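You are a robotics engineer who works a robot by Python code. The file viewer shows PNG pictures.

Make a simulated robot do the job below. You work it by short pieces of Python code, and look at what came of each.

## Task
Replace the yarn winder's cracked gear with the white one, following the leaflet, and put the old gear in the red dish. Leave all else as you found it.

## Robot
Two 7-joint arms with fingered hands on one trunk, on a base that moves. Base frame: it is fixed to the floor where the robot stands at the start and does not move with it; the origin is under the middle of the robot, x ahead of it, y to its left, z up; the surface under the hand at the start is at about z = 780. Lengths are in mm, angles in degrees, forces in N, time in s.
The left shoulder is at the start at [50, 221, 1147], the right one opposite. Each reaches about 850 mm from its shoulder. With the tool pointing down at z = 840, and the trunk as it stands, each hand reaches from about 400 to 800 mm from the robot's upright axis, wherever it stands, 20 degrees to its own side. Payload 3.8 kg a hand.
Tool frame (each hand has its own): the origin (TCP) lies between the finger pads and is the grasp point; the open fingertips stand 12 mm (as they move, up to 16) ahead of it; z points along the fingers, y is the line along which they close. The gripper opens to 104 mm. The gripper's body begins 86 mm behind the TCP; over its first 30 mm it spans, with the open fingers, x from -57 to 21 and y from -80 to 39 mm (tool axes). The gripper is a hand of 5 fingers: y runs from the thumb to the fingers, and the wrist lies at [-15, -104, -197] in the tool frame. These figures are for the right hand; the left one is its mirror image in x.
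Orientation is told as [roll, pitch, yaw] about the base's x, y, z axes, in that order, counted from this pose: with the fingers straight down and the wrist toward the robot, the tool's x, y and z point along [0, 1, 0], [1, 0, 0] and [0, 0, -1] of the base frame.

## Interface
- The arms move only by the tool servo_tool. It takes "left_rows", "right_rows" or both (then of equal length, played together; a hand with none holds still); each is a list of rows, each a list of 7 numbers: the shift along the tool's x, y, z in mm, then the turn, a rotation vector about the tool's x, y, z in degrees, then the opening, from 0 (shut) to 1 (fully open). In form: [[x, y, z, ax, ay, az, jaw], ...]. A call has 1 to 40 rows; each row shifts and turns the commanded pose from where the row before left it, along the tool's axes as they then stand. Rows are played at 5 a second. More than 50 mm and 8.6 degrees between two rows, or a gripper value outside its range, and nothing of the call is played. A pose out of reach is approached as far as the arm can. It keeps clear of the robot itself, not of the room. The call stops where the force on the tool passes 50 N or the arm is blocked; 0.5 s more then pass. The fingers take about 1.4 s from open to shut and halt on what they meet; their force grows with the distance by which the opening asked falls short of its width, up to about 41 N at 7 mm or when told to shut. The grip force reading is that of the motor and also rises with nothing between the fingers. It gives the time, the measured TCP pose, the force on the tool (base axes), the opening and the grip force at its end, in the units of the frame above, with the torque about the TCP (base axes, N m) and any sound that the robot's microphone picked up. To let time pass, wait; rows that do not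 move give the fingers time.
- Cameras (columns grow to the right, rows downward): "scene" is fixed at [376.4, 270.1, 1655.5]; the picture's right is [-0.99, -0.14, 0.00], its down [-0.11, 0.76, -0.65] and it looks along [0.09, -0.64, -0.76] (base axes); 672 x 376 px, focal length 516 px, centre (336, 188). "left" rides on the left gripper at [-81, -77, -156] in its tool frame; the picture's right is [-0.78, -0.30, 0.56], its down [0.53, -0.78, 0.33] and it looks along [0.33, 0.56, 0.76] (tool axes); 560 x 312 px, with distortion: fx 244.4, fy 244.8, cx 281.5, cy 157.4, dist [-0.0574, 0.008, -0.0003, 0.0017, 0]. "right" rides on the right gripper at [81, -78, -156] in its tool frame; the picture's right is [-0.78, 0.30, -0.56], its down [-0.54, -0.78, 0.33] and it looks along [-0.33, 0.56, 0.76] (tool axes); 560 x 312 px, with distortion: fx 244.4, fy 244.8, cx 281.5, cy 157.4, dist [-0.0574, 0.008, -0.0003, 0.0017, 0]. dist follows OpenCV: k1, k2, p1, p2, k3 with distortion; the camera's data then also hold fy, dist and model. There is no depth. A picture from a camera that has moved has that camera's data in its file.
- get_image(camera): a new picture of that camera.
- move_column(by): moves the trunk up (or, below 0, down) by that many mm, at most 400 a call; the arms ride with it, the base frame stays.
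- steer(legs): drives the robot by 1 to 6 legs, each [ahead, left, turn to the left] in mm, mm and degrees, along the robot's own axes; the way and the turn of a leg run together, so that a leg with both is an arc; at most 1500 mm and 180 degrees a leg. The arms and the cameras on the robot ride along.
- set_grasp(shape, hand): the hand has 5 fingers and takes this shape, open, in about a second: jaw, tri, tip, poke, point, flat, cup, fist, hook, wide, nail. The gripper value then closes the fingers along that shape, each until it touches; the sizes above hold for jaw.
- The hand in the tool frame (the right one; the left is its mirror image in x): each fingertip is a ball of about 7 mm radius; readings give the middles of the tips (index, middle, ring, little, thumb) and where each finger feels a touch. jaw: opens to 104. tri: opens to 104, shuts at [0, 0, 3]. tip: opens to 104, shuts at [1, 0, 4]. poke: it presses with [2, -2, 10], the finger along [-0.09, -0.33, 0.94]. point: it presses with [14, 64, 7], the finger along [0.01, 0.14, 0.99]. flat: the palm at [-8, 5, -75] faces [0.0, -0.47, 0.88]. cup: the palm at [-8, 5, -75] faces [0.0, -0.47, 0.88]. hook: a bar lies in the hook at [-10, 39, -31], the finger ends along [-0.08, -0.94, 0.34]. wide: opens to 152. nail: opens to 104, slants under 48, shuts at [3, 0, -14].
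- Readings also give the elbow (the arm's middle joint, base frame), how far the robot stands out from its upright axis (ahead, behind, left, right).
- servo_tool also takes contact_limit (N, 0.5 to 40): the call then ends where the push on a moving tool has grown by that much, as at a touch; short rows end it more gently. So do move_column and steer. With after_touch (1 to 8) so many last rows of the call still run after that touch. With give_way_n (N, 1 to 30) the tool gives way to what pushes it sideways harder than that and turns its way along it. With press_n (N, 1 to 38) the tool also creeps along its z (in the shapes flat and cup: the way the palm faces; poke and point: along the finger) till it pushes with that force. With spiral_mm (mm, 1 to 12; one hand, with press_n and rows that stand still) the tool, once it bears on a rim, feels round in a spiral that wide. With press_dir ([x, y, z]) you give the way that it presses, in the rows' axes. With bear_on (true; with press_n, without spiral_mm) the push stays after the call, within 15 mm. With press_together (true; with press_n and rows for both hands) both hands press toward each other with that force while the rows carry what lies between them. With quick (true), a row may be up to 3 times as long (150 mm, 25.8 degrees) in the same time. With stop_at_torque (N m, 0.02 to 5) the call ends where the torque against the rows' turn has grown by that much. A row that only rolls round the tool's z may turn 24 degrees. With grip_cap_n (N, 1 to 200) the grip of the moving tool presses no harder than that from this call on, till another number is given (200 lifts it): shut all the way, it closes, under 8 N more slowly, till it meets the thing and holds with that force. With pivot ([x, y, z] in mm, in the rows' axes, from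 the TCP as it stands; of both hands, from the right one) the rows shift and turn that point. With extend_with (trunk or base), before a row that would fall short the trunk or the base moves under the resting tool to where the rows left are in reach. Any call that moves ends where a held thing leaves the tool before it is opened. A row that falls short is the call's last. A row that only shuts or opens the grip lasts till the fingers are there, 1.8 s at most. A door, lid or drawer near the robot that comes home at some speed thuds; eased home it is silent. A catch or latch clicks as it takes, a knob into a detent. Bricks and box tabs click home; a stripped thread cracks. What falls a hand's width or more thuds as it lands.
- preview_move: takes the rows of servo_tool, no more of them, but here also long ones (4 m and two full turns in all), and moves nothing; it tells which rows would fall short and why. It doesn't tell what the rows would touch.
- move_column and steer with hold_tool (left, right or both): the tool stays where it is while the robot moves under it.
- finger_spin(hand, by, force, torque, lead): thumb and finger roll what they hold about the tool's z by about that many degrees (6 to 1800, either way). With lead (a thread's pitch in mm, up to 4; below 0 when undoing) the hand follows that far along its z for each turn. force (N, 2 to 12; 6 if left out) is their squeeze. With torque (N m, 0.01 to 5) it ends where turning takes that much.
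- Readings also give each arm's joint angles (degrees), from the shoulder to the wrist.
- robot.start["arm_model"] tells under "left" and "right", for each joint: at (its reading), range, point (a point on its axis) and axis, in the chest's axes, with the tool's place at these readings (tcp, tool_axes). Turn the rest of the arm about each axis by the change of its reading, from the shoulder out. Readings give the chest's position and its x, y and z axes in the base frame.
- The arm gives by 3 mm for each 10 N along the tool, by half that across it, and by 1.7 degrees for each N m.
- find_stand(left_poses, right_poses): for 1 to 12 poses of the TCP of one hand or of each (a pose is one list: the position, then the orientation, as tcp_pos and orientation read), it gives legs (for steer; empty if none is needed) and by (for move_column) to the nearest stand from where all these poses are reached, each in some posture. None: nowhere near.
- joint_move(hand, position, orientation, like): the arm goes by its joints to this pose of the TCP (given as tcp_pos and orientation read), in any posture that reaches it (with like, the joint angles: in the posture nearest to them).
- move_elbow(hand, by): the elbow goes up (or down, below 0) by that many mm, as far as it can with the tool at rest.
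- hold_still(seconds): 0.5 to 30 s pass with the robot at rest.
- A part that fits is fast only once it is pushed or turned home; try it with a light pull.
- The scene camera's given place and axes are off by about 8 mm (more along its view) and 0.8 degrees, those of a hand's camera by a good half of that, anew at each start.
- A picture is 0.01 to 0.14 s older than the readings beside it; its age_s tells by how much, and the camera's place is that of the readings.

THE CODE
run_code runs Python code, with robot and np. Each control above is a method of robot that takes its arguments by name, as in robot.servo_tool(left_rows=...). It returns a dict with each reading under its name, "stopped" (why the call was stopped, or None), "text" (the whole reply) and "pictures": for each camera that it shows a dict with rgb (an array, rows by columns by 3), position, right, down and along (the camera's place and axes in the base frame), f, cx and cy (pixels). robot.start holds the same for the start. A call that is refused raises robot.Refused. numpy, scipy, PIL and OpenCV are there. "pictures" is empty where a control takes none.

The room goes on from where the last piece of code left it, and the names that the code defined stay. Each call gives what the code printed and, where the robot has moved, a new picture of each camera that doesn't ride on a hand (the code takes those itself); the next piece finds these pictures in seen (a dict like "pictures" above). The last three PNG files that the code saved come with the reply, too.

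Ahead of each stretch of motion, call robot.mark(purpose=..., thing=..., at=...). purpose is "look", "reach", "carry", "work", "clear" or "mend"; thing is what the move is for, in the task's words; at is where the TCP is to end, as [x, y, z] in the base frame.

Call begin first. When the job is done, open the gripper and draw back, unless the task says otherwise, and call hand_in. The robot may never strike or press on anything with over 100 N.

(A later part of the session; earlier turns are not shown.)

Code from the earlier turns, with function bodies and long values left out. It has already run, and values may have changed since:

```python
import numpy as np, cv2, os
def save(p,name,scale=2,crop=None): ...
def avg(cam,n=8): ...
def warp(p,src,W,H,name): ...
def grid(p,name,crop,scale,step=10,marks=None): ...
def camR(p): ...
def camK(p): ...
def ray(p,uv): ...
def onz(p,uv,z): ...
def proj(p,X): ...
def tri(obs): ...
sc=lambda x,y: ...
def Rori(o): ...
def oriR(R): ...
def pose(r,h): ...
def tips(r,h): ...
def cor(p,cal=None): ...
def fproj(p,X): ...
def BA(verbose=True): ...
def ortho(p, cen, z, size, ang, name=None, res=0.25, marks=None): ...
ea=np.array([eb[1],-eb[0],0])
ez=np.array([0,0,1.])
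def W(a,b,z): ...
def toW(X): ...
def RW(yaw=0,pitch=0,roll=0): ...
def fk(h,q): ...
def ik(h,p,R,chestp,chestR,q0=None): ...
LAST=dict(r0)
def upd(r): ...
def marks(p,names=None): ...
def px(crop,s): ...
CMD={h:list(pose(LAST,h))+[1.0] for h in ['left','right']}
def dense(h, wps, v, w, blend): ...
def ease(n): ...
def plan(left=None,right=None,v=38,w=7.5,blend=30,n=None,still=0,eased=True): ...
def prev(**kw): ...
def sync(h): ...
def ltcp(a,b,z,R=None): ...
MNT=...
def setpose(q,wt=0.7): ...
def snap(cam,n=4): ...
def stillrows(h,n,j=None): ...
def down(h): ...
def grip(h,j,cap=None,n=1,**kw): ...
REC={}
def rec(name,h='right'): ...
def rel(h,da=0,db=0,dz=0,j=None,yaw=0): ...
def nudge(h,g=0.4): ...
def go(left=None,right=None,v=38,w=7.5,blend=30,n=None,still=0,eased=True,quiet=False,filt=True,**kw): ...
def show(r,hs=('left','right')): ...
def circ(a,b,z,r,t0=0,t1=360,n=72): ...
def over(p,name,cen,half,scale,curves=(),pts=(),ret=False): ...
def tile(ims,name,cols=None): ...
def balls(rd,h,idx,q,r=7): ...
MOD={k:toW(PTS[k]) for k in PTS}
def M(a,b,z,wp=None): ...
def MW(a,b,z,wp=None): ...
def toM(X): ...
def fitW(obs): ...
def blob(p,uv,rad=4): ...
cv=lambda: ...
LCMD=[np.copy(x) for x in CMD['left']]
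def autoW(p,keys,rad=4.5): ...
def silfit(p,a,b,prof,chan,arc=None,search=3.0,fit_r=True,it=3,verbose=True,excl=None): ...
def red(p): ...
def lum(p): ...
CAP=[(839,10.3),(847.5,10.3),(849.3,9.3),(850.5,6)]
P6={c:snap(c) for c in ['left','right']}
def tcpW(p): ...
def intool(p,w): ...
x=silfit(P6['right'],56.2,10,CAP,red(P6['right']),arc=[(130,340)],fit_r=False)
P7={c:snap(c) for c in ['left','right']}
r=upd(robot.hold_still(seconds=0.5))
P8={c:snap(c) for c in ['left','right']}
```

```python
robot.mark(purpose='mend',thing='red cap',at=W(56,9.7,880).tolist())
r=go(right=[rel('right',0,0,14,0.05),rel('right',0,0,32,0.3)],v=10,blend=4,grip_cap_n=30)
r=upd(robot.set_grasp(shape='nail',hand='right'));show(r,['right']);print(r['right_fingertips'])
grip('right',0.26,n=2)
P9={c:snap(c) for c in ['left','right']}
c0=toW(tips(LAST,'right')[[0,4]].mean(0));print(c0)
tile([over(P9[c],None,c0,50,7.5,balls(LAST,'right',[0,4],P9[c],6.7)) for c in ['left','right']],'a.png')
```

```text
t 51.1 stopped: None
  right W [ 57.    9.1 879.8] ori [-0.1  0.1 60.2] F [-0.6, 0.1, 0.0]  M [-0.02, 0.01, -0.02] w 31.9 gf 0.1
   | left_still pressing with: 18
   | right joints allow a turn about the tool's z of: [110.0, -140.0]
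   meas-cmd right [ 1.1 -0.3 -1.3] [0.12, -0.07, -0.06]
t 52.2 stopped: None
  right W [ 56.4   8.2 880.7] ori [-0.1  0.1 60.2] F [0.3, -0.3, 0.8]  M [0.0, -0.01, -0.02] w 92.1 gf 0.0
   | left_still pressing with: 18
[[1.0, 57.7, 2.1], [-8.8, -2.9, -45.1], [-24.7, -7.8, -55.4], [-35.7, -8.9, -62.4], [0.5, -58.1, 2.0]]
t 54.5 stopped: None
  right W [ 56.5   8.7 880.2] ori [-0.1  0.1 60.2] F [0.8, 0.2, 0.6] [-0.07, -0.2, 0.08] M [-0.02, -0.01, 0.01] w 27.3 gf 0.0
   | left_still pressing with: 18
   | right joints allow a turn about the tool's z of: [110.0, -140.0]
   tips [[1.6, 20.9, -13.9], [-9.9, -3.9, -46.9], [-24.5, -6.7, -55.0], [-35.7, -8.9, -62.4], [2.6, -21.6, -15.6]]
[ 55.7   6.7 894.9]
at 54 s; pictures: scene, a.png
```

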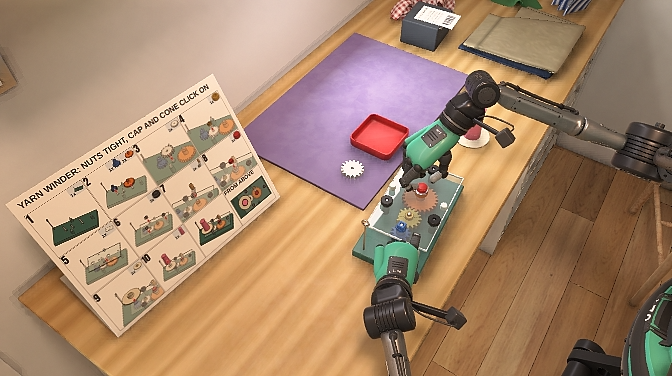

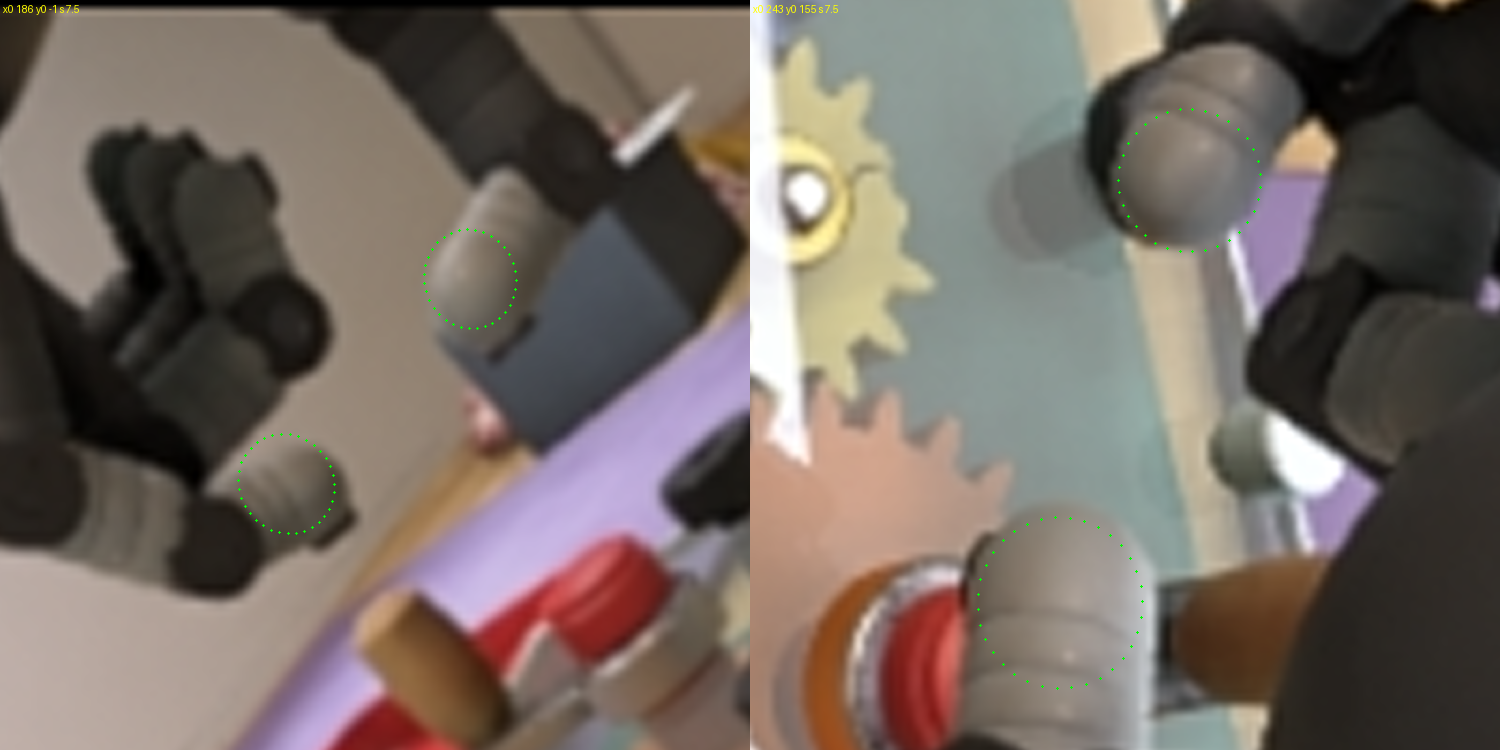

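```python
CMD['left'][1]=LCMD[1].copy();CMD['left'][0]=pose(LAST,'left')[0]-12*ez
robot.mark(purpose='mend',thing='yarn winder (stop it sliding)',at=(CMD['left'][0]+52*ez).tolist())
r=go(left=[(CMD['left'][0]+30*ez-4*ea,),(CMD['left'][0]+56*ez-25*ea,)],v=20,blend=12,still=1)
print(toW(tips(r,'left')[0]))
PA={c:snap(c) for c in ['scene','left','right']}
grid(PA['scene'],'s.png',(335,140,485,290),8)
grid(PA['right'],'a.png',(100,60,400,312),5,step=20)
grid(PA['left'],'b.png',(150,0,430,220),5,step=20)
```

```text
t 55.7 stopped: None
  left W [-109.7  -36.7  845.3] ori [  0.  -21.  -67.1] F [0.3, 0.1, -0.1]  M [-0.02, -0.05, 0.0] w 96.1 gf 0.1
   | left joints allow a turn about the tool's z of: [180.0, -120.0]
   meas-cmd left [ 3.9  1.  -0.6] [0.12, -0.28, -0.1]
[-51.7 -27.  867.7]
at 56 s; pictures: scene, s.png, a.png, b.png
```

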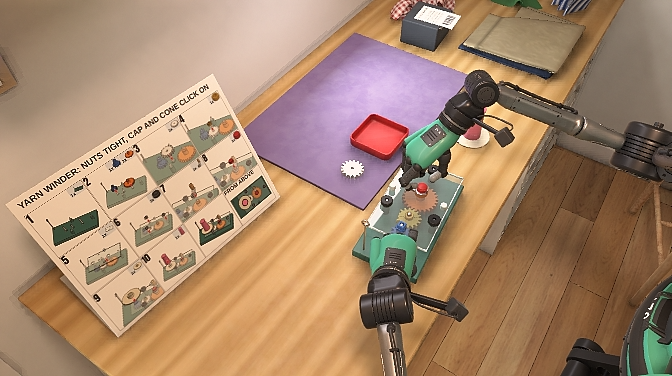

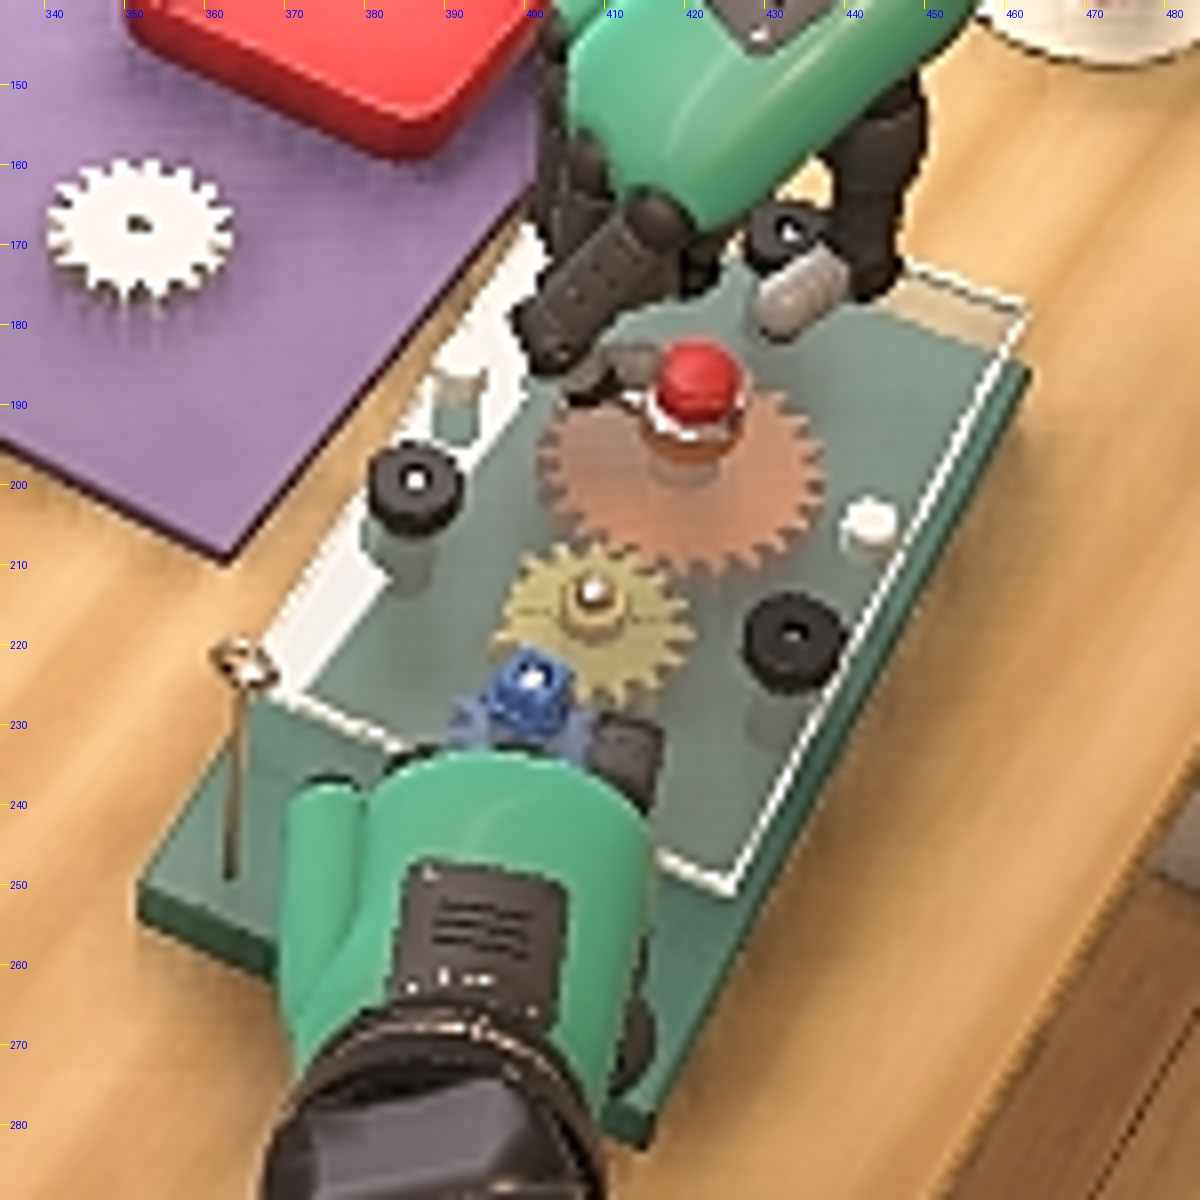

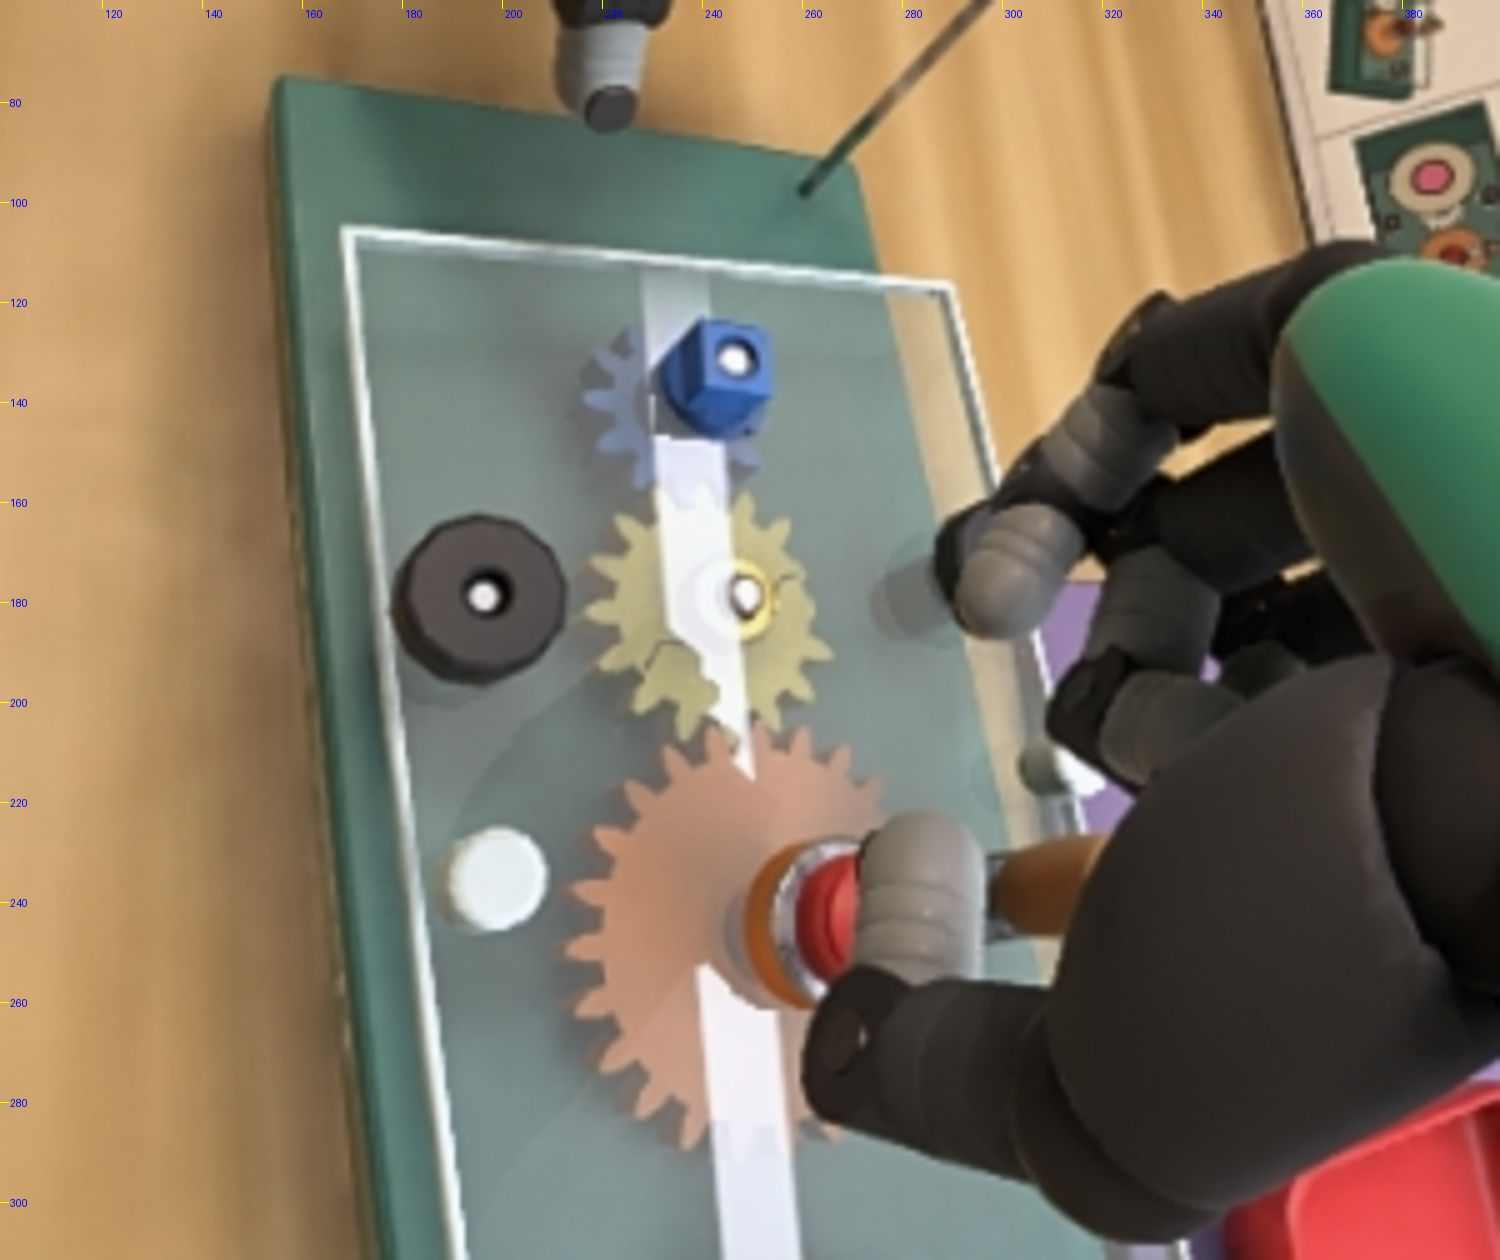

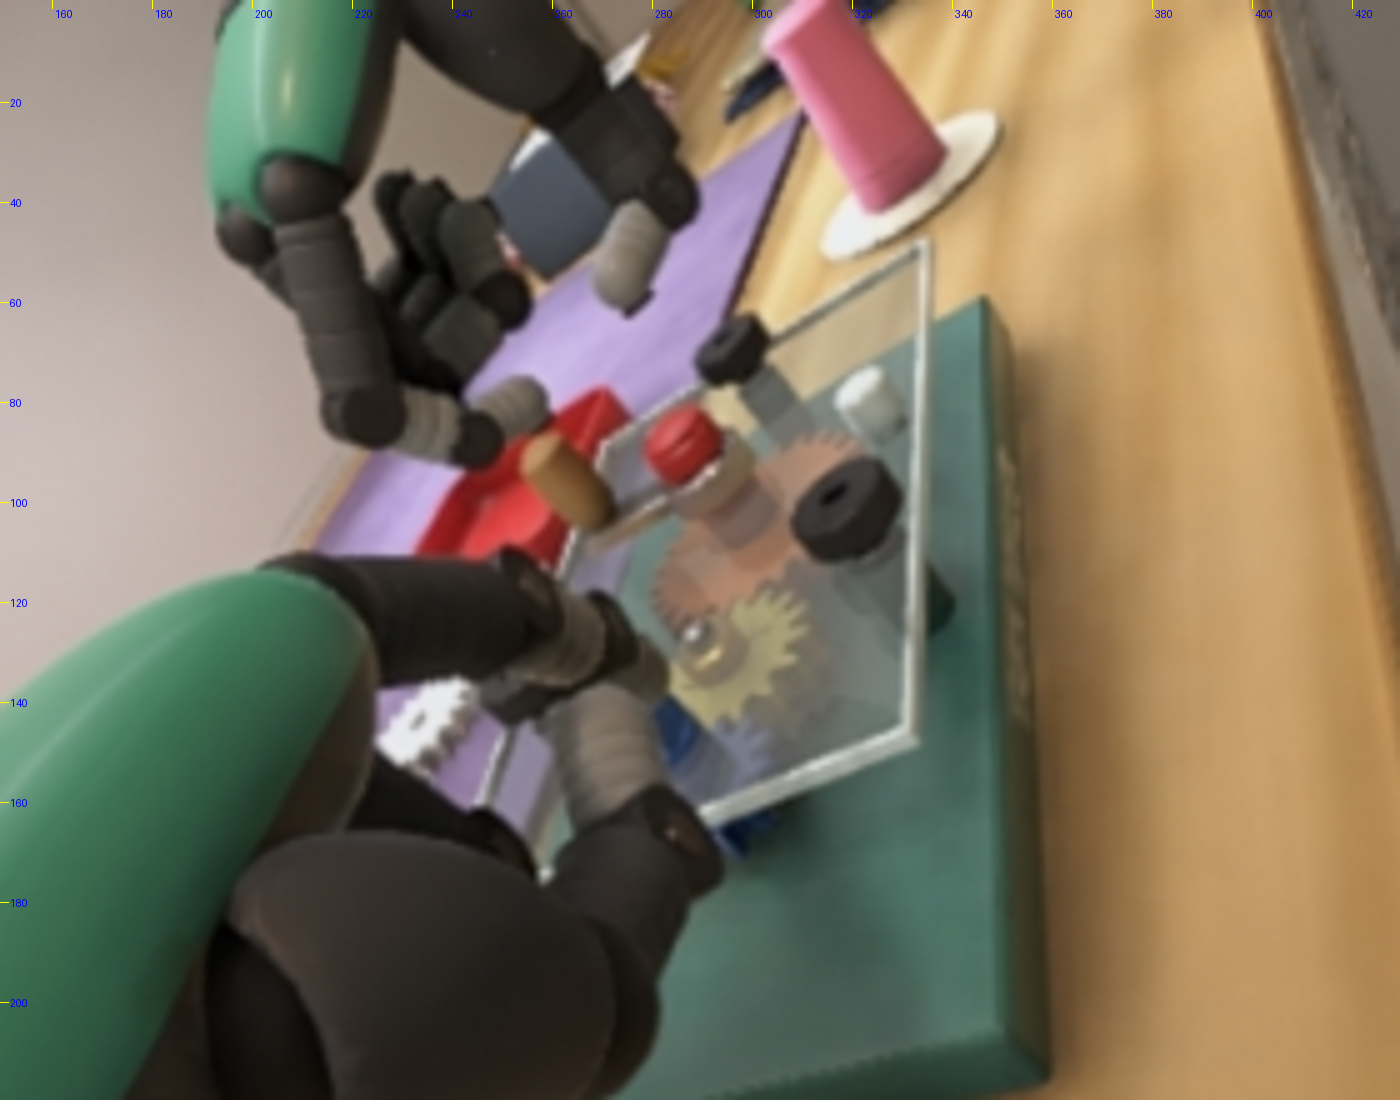

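```python
rd=P9['left']['rd'];print(rd['text'][:520])
s2=px((335,140),8)
fitW([(PA['scene'],k,s2(*xy)) for k,xy in dict(nutA=(415,480),nutB=(795,635),nutC=(790,232),knob2=(870,520),cov3=(1022,303),cov4=(730,890),basec=(139,885),guide=(230,878),idl=(592,591),blue=(533,679),b3=(1028,372),b2=(643,1120)).items()])
f=px((100,60),5)
WP=fitW([(PA['right'],k,f(*xy)) for k,xy in dict(nutB=(483,596),blue=(735,359),idl=(745,595),knob2=(499,877),cov4=(347,231),cov2=(948,288),guide=(805,191),b2=(281,79)).items()])
for k in ['nutB','blue']:
    print(k,blob(P9['right'],fproj(cor(PA['right']),MW(*MOD[k]))[0]),blob(PA['right'],fproj(cor(PA['right']),MW(*MOD[k]))[0]))
print(M(38.7,-5.5,840))
over(P9['left'],'a.png',(0,-20,840),70,9,balls(rd,'left',[0,4],P9['left']))
```

```text
time: 54.5
left_tcp_pos: [318.4, -273.8, 801.9]
left_orientation: [-0.1, -24.3, -92.1]
left_ft_force: [1.2, 13.3, 17.8]
left_mean force: [1.39, 15.78, 19.51]
left_still pressing with: 18
left_moment: [-1.39, 0.32, -0.17]
left_gripper_width: 0.3
left_finger_force: 0.1
left_shape: point
left_fingertips: [[-14.0, 66.4, -1.2], [9.8, -6.5, -57.2], [24.8, -9.7, -62.6], [37.7, -10.4, -67.3], [-17.6, 30.9, -27.4]]
left_joint angles: [29.2, 34.5, -42.2, 106.3, 64.5, -40.4, -28.1]
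left_elbow: [234.8, 207.6, 918.7]
right_tcp_
pose [40.11, 21.47, 5.49] res [[-0.3, 0.3], [-0.2, 0.1], [-0.9, 0.3], [0.1, 0.4], [0.6, 1.4], [0.1, 0.1], [0.4, -0.5], [-0.3, -0.4], [0.0, 0.2], [-0.1, 0.1], [-0.3, -0.6], [0.7, -1.1]]
pose [42.61, 21.41, 5.55] res [[0.8, 0.3], [0.1, 0.4], [0.3, -0.4], [-0.7, -0.2], [-0.9, -0.5], [-0.3, -0.8], [0.0, 0.5], [0.6, 0.8]]
nutB [198.1 181.2] [196.2 178.9]
blue [247.8 133.9] [246.4 131.6]
[ 81.7  19.7 840. ]
at 56 s; pictures: a.png
```

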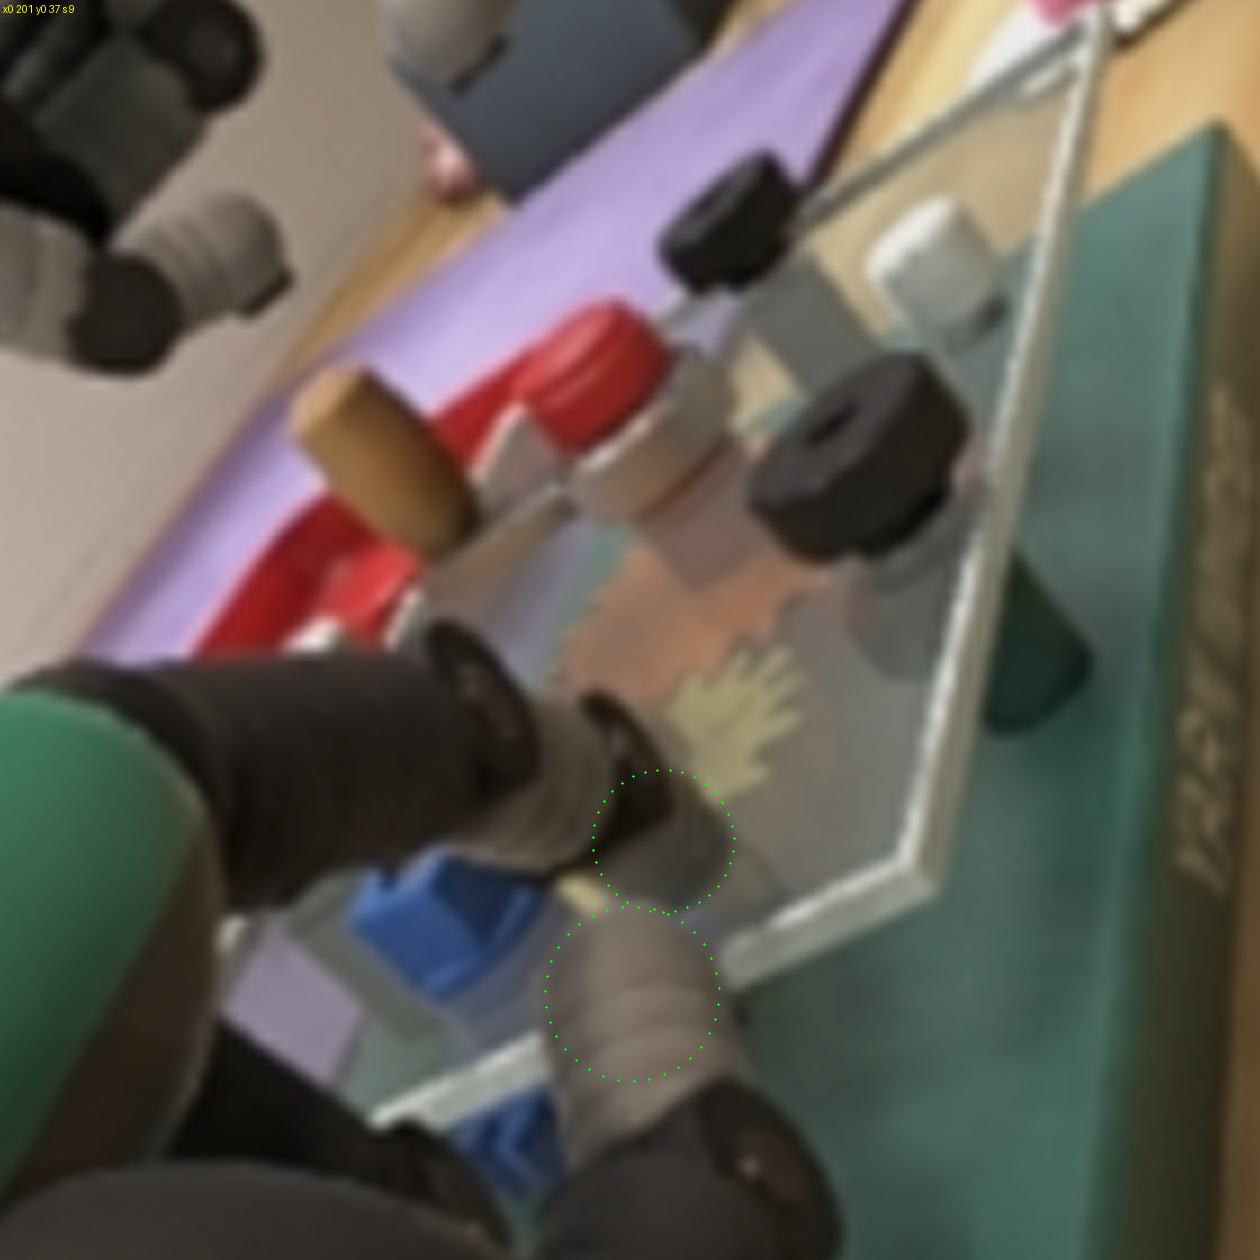

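```python
WP=np.array([42.0,21.4,5.5])
NM=np.array([2.2,-0.35,-14.7])
def ntcp(w,R,off=None): return W(*w)-R@(NM if off is None else off)
Rc=RW(130)
c=M(38.7,-5.5,862)
Rw=[(ntcp((c[0]-3,c[1]-1,885),RW(115)),RW(115)),(ntcp(c,Rc),Rc,0.26)]
prev(right=Rw)
robot.mark(purpose='reach',thing='red cap',at=ntcp((c[0],c[1],846),Rc).tolist())
r=go(right=Rw,v=12,blend=10)
PB={c_:snap(c_) for c_ in ['left','right']}
tile([over(PB[k],None,(c[0],c[1],848),50,7.5,[circ(c[0],c[1],z,r_) for z,r_ in CAP[:2]]+balls(LAST,'right',[0,4],PB[k],6.7)) for k in ['left','right']],'a.png')
print(LAST['right_fingertips'])
save(PB['right'],'b.png',2.5)
```

```text
12 rows: every row is in reach
right fingertips at the last pose, as now bent (base frame): [[293.0, -431.0, 860.0], [310.0, -452.0, 893.0], [327.0, -451.0, 901.0], [337.0, -449.0, 908.0], [303.0, -472.0, 861.0]]
t 59.2 stopped: None
  right W [ 78.6  20.  845.7] ori [ -0.1  -0.4 129.7] F [-0.1, 0.1, 0.2]  M [0.0, 0.0, 0.03] w 27.3 gf 0.0
   | right joints allow a turn about the tool's z of: [190.0, -60.0]
   meas-cmd right [-0.7 -1.1 -1.6] [-0.18, 0.37, -0.3]
[[1.6, 20.9, -13.9], [-9.9, -3.9, -46.9], [-24.5, -6.7, -55.0], [-35.7, -8.9, -62.4], [2.6, -21.6, -15.6]]
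at 59 s; pictures: scene, a.png, b.png
```

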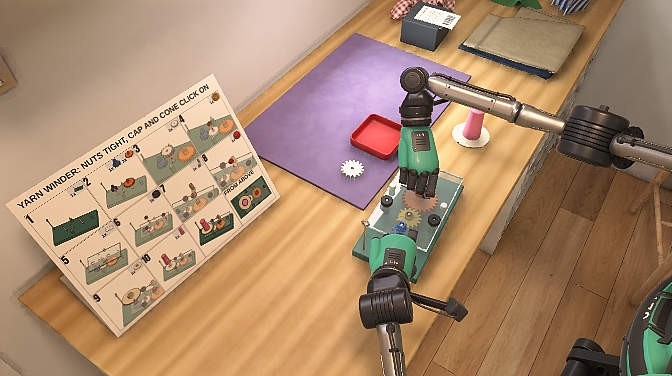

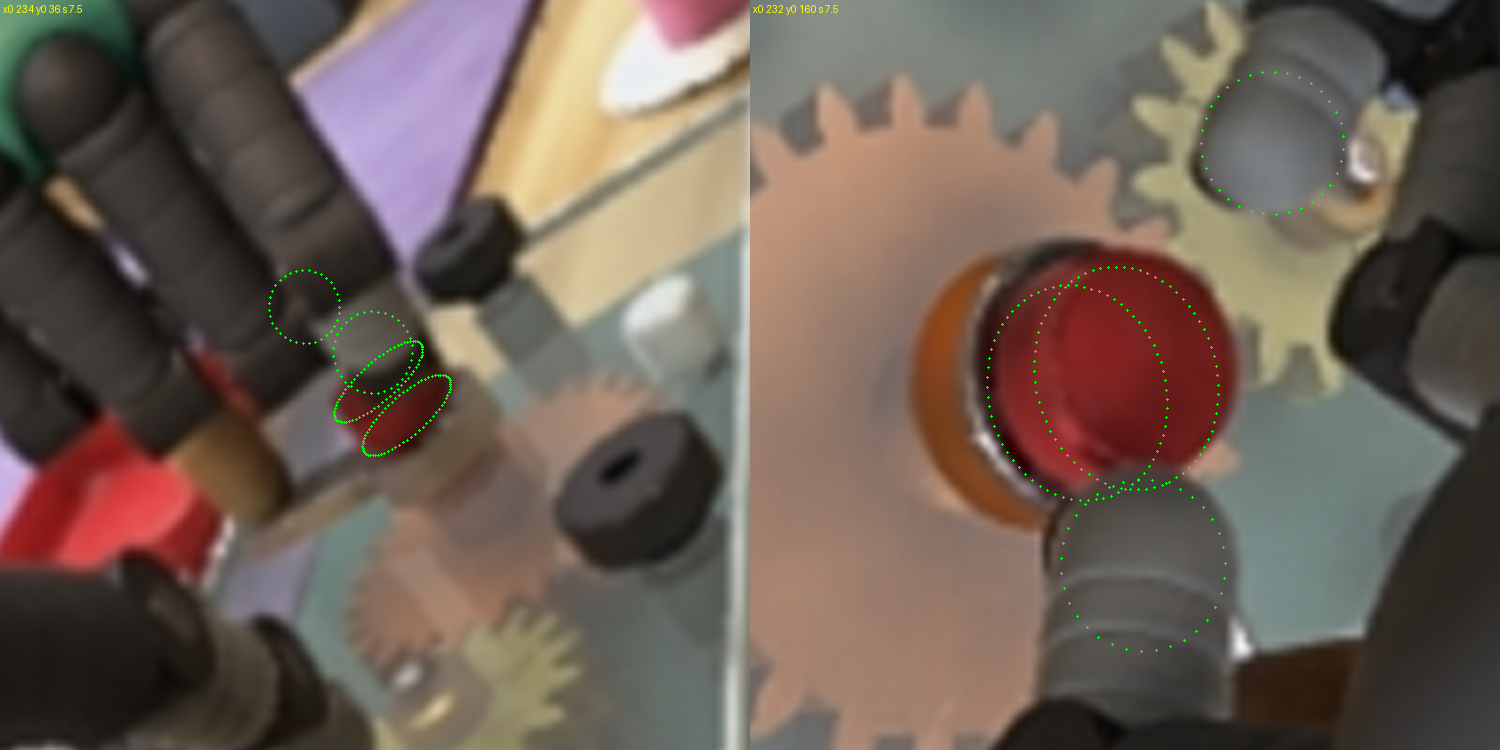

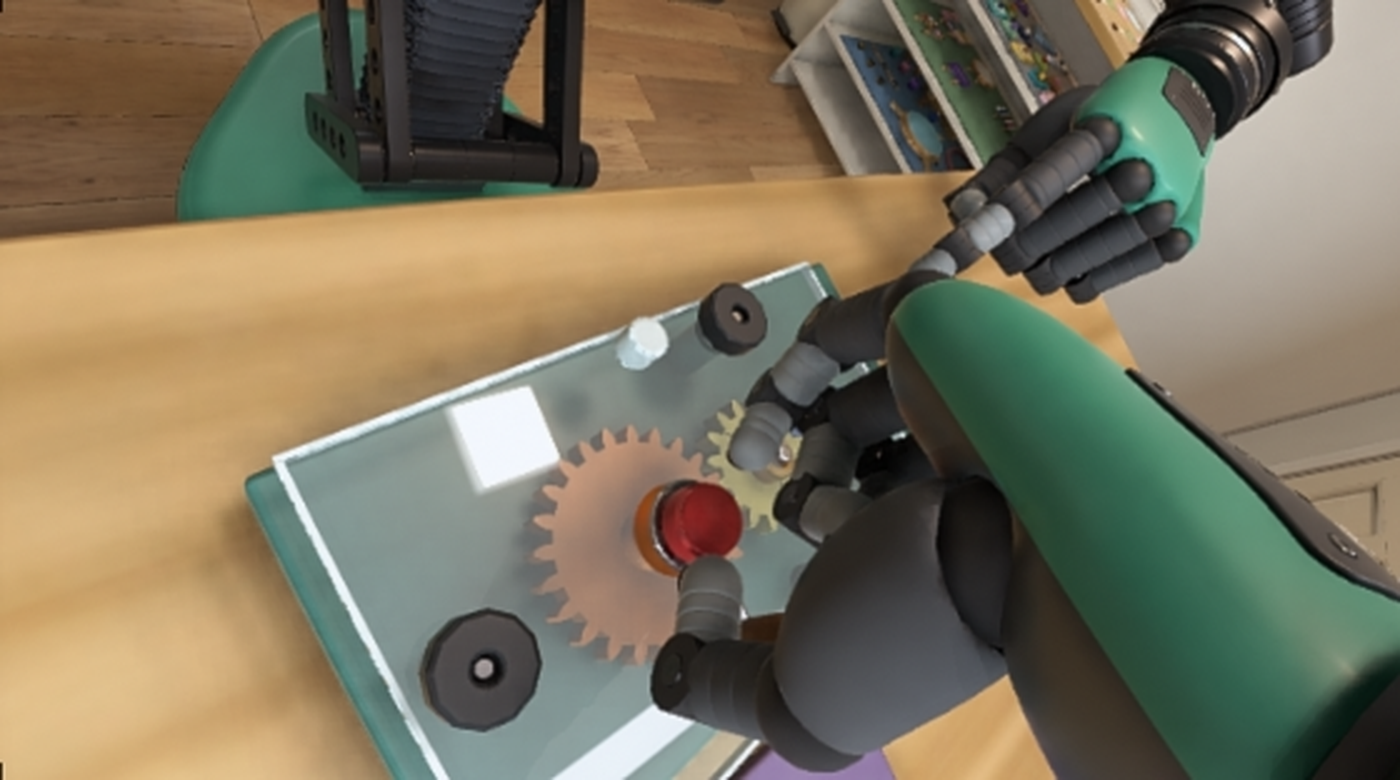

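```python
x=silfit(PB['right'],c[0],c[1],CAP,red(PB['right']),arc=[(130,50)],fit_r=False)
d=intool(PB['right'],(x[0],x[1],845));print('cap in tool',d)
R_=CMD['right'][1]
tgt=CMD['right'][0]+R_@np.array([d[0]-NM[0],d[1]-NM[1],0])
tgt[2]=836
r=go(right=[(tgt+6*ez,None,0.235),(tgt,None,0.235)],v=5,blend=3)
r=go(right=[rel('right',dz=-6)],v=1,eased=False,contact_limit=2)
PC={c_:snap(c_) for c_ in ['left','right']}
tile([over(PC[k],None,(x[0],x[1],843),40,9,[circ(x[0],x[1],z,r_) for z,r_ in CAP[:2]]+balls(LAST,'right',[0,4],PC[k],6.7)) for k in ['left','right']],'a.png')
print(LAST['right_fingertips'],[toW(t) for t in tips(LAST,'right')[[0,4]]])
```

```text
fit right [80.77, 17.95, 0.0] n 99 mad 0.91
cap in tool [ 2.8 -0.5  0.6]
t 60.0 stopped: None
  right W [ 80.3  20.9 836.7] ori [ -0.1  -0.5 129.7] F [0.3, 0.4, 0.6]  M [0.02, 0.0, 0.0] w 23.3 gf 0.1
   | right joints allow a turn about the tool's z of: [190.0, -60.0]
   meas-cmd right [0.7 0.7 0.7] [-0.17, 0.3, -0.18]
t 61.7 stopped: None
  right W [ 78.6  20.1 828.9] ori [ -0.1  -0.5 129.7] F [0.0, -0.4, 1.0]  M [0.03, 0.01, 0.0] w 23.5 gf 0.0
   | right joints allow a turn about the tool's z of: [230.0, -60.0]
   meas-cmd right [-1.3 -0.4 -1.4] [-0.1, 0.18, -0.11]
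[[3.2, 18.8, -13.3], [-9.9, -3.9, -46.9], [-24.5, -6.7, -55.0], [-37.0, -8.4, -60.9], [2.4, -20.0, -14.8]] [array([ 66.3,   5.7, 842.4]), array([ 95.6,  31.1, 843.5])]
at 62 s; pictures: scene, a.png
```

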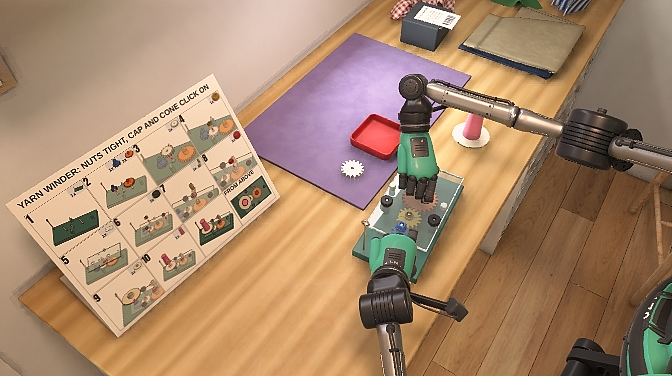

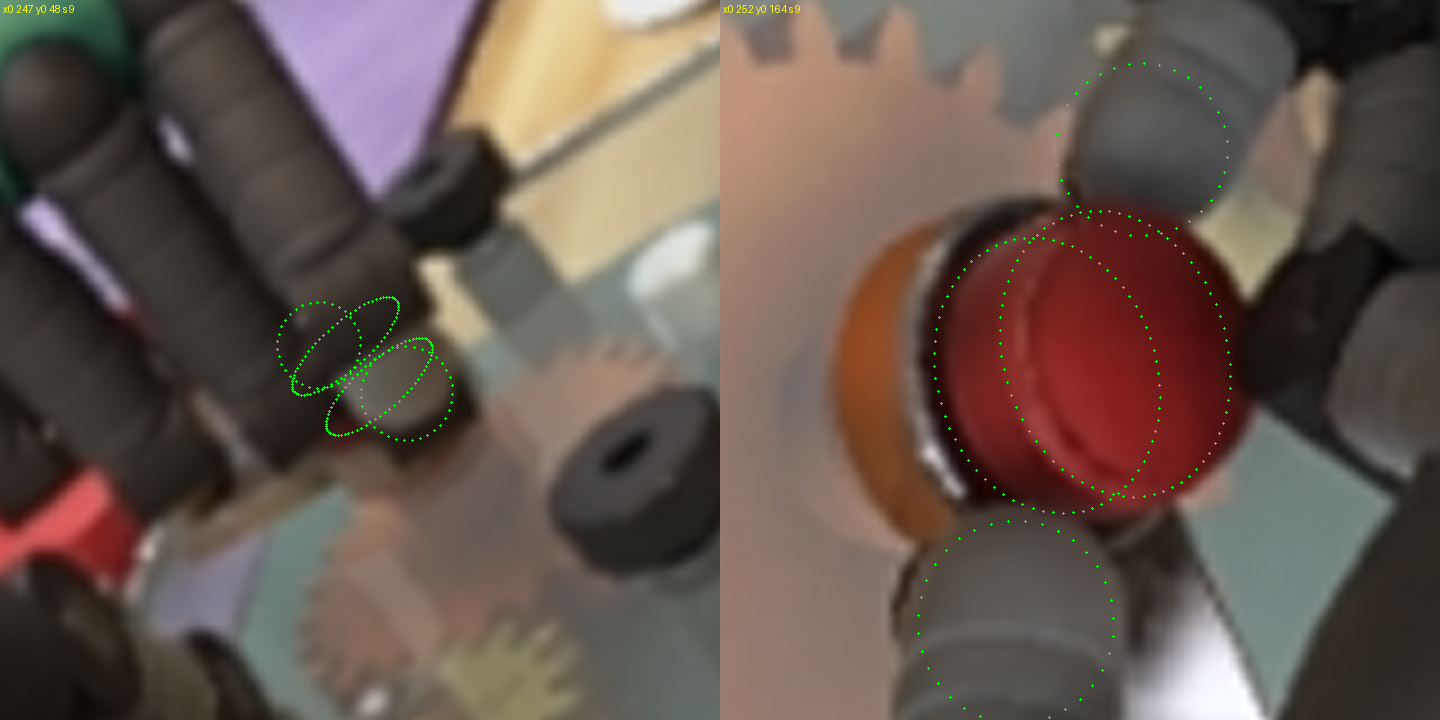

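```python
robot.mark(purpose='work',thing='red cap (pull off)',at=(CMD['right'][0]+14*ez).tolist())
grip('right',0,6,n=4)
PD={c_:snap(c_) for c_ in ['left','right']}
tile([over(PD[k],None,(x[0],x[1],843),40,9,[circ(x[0],x[1],z,r_) for z,r_ in CAP[:2]]+balls(LAST,'right',[0,4],PD[k],6.7)) for k in ['left','right']],'a.png')
print([toW(t) for t in tips(LAST,'right')[[0,4]]])
```

```text
t 63.5 stopped: None
  right W [ 78.7  20.1 828.9] ori [ -0.1  -0.5 129.7] F [-0.9, -0.1, 0.3] [0.06, 0.24, 0.37] M [-0.01, -0.02, -0.04] w 21.7 gf 6.1
   | right_touch: [[0.3, 14.3, -8.0], -, -, -, [1.4, -13.7, -7.7]]
   | right joints allow a turn about the tool's z of: [230.0, -60.0]
   tips [[3.0, 18.2, -12.9], [-8.8, -2.7, -57.0], [-24.7, -6.3, -64.1], [-36.0, -6.7, -68.8], [1.7, -18.6, -15.6]]
[array([ 66.7,   6.2, 842. ]), array([ 94.2,  30.7, 844.3])]
at 64 s; pictures: scene, a.png
```

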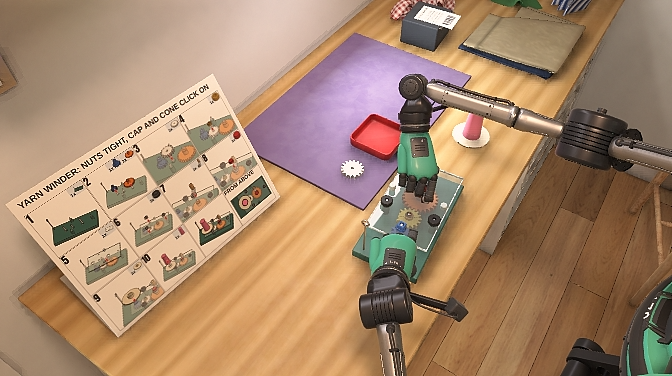

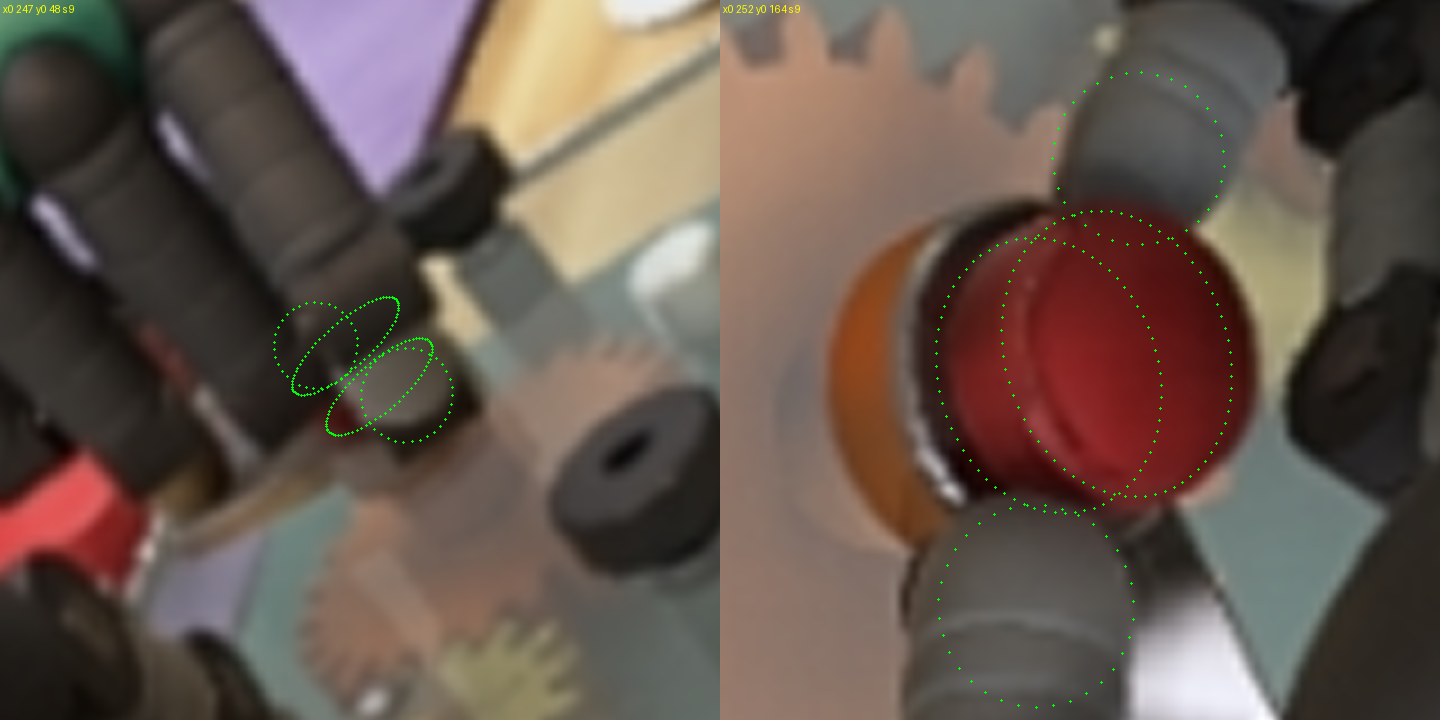

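```python
r=go(right=[rel('right',dz=0,j=0.25)],n=1,quiet=True,filt=False)
r=go(right=[rel('right',dz=1.9,j=0.24)],n=2,filt=False)
grip('right',0,6,n=4)
PD={c_:snap(c_) for c_ in ['left','right']}
tile([over(PD[k],None,(x[0],x[1],843),40,9,[circ(x[0],x[1],z,r_) for z,r_ in CAP[:2]]+balls(LAST,'right',[0,4],PD[k],6.7)) for k in ['left','right']],'a.png')
print([toW(t) for t in tips(LAST,'right')[[0,4]]])
```

```text
t 65.3 stopped: None
  right W [ 79.1  20.8 831.7] ori [ -0.1  -0.5 129.7] F [-0.1, -0.7, -0.1]  M [-0.03, 0.01, 0.01] w 25.3 gf 0.0
   | right joints allow a turn about the tool's z of: [230.0, -60.0]
   meas-cmd right [-0.2  0.5  0.1] [-0.06, 0.11, -0.06]
t 66.8 stopped: None
  right W [ 78.   19.9 831.3] ori [ -0.1  -0.5 129.7] F [0.6, 1.7, 0.3] [0.3, 1.14, 0.37] M [0.01, -0.03, 0.0] w 18.8 gf 2.9
   | right_touch: [[-0.8, 12.1, -7.7], -, -, -, [0.6, -10.5, -14.7]]
   | right joints allow a turn about the tool's z of: [230.0, -60.0]
   tips [[1.8, 17.5, -13.4], [-8.9, -2.9, -54.2], [-24.5, -6.2, -61.8], [-35.8, -7.2, -68.1], [3.1, -16.8, -14.6]]
[array([ 65.8,   7.4, 844.8]), array([ 93.1,  28.3, 845.7])]
at 67 s; pictures: scene, a.png
```

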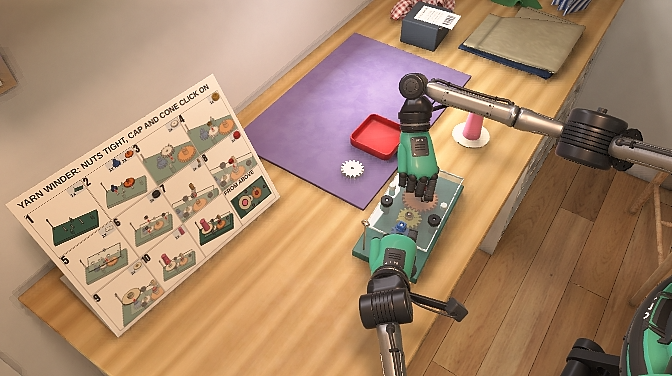

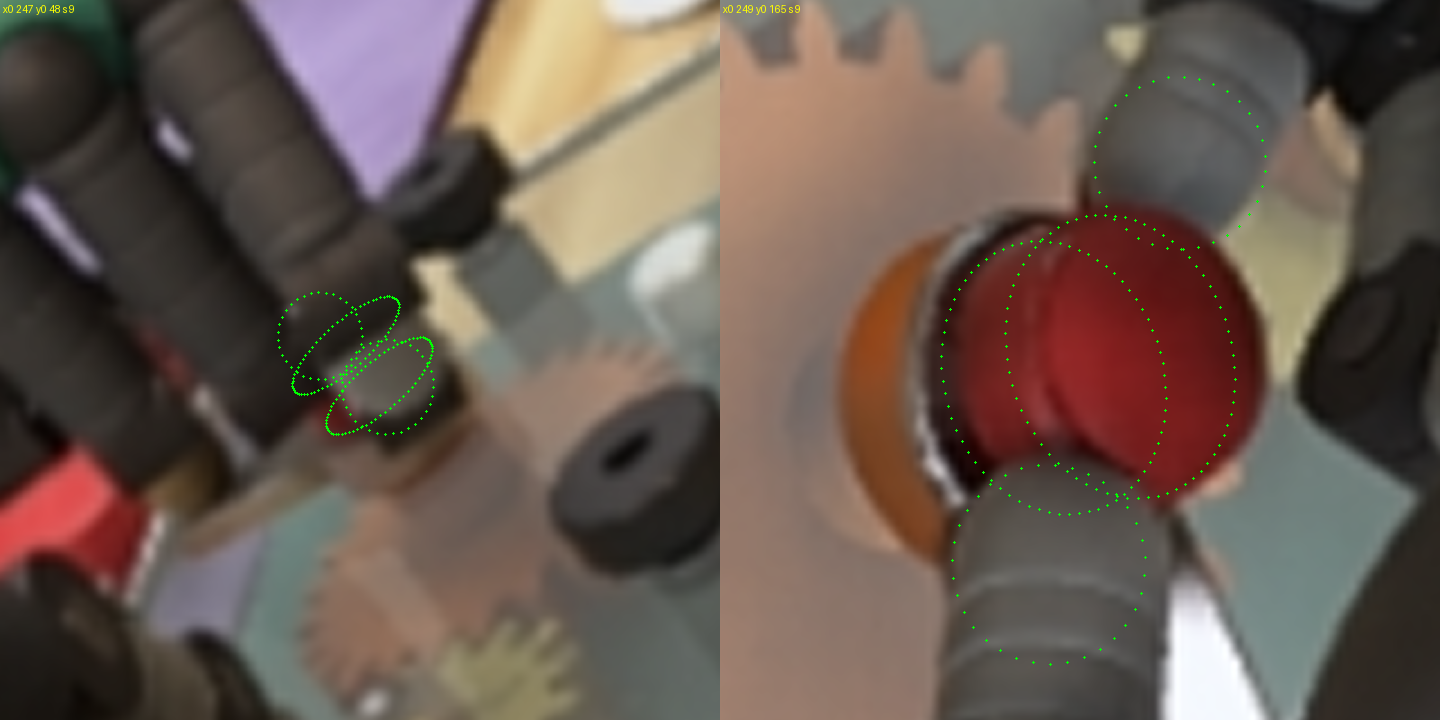

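```python
grip('right',0,12,n=3)
rec('cap_on')
r=go(right=[rel('right',dz=6)],v=1.2,eased=False,contact_limit=10,still=2,filt=False)
print(r['right_fingertips'])
rec('cap_pulled')
tile([over(REC[k][c_],None,(x[0],x[1],843),40,7) for k in ['cap_on','cap_pulled'] for c_ in ['pic','other']],'a.png',2)
```

```text
t 67.8 stopped: None
  right W [ 77.9  19.9 831.2] ori [ -0.1  -0.5 129.6] F [0.2, 2.0, -0.1] [0.29, 2.39, -0.15] M [0.03, 0.02, -0.05] w 18.5 gf 11.9
   | right_touch: [[0.0, 11.8, -7.4], -, -, -, [1.5, -10.7, -11.5]]
   | right joints allow a turn about the tool's z of: [230.0, -60.0]
   tips [[3.1, 17.3, -13.4], [-8.3, -2.2, -57.4], [-25.3, -4.4, -64.6], [-36.5, -5.8, -69.8], [3.1, -16.8, -14.6]]
t 69.4 stopped: None
  right W [ 79.4  21.2 837.7] ori [ -0.1  -0.5 129.7] F [0.1, 1.1, 0.5] [0.58, 0.37, 0.02] M [-0.01, -0.01, -0.03] w 15.4 gf 5.3
   | right_touch: [[3.4, 11.2, -12.7], -, -, -, [1.5, -10.2, -15.0]]
   | right joints allow a turn about the tool's z of: [220.0, -60.0]
   | heard: pop
   meas-cmd right [0.1 0.8 0.1] [-0.06, 0.11, -0.06]
[[3.4, 14.8, -12.8], [-8.3, -2.2, -57.4], [-24.8, -3.4, -66.3], [-36.5, -5.8, -69.8], [2.6, -15.9, -14.9]]
at 69 s; pictures: scene, a.png
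```

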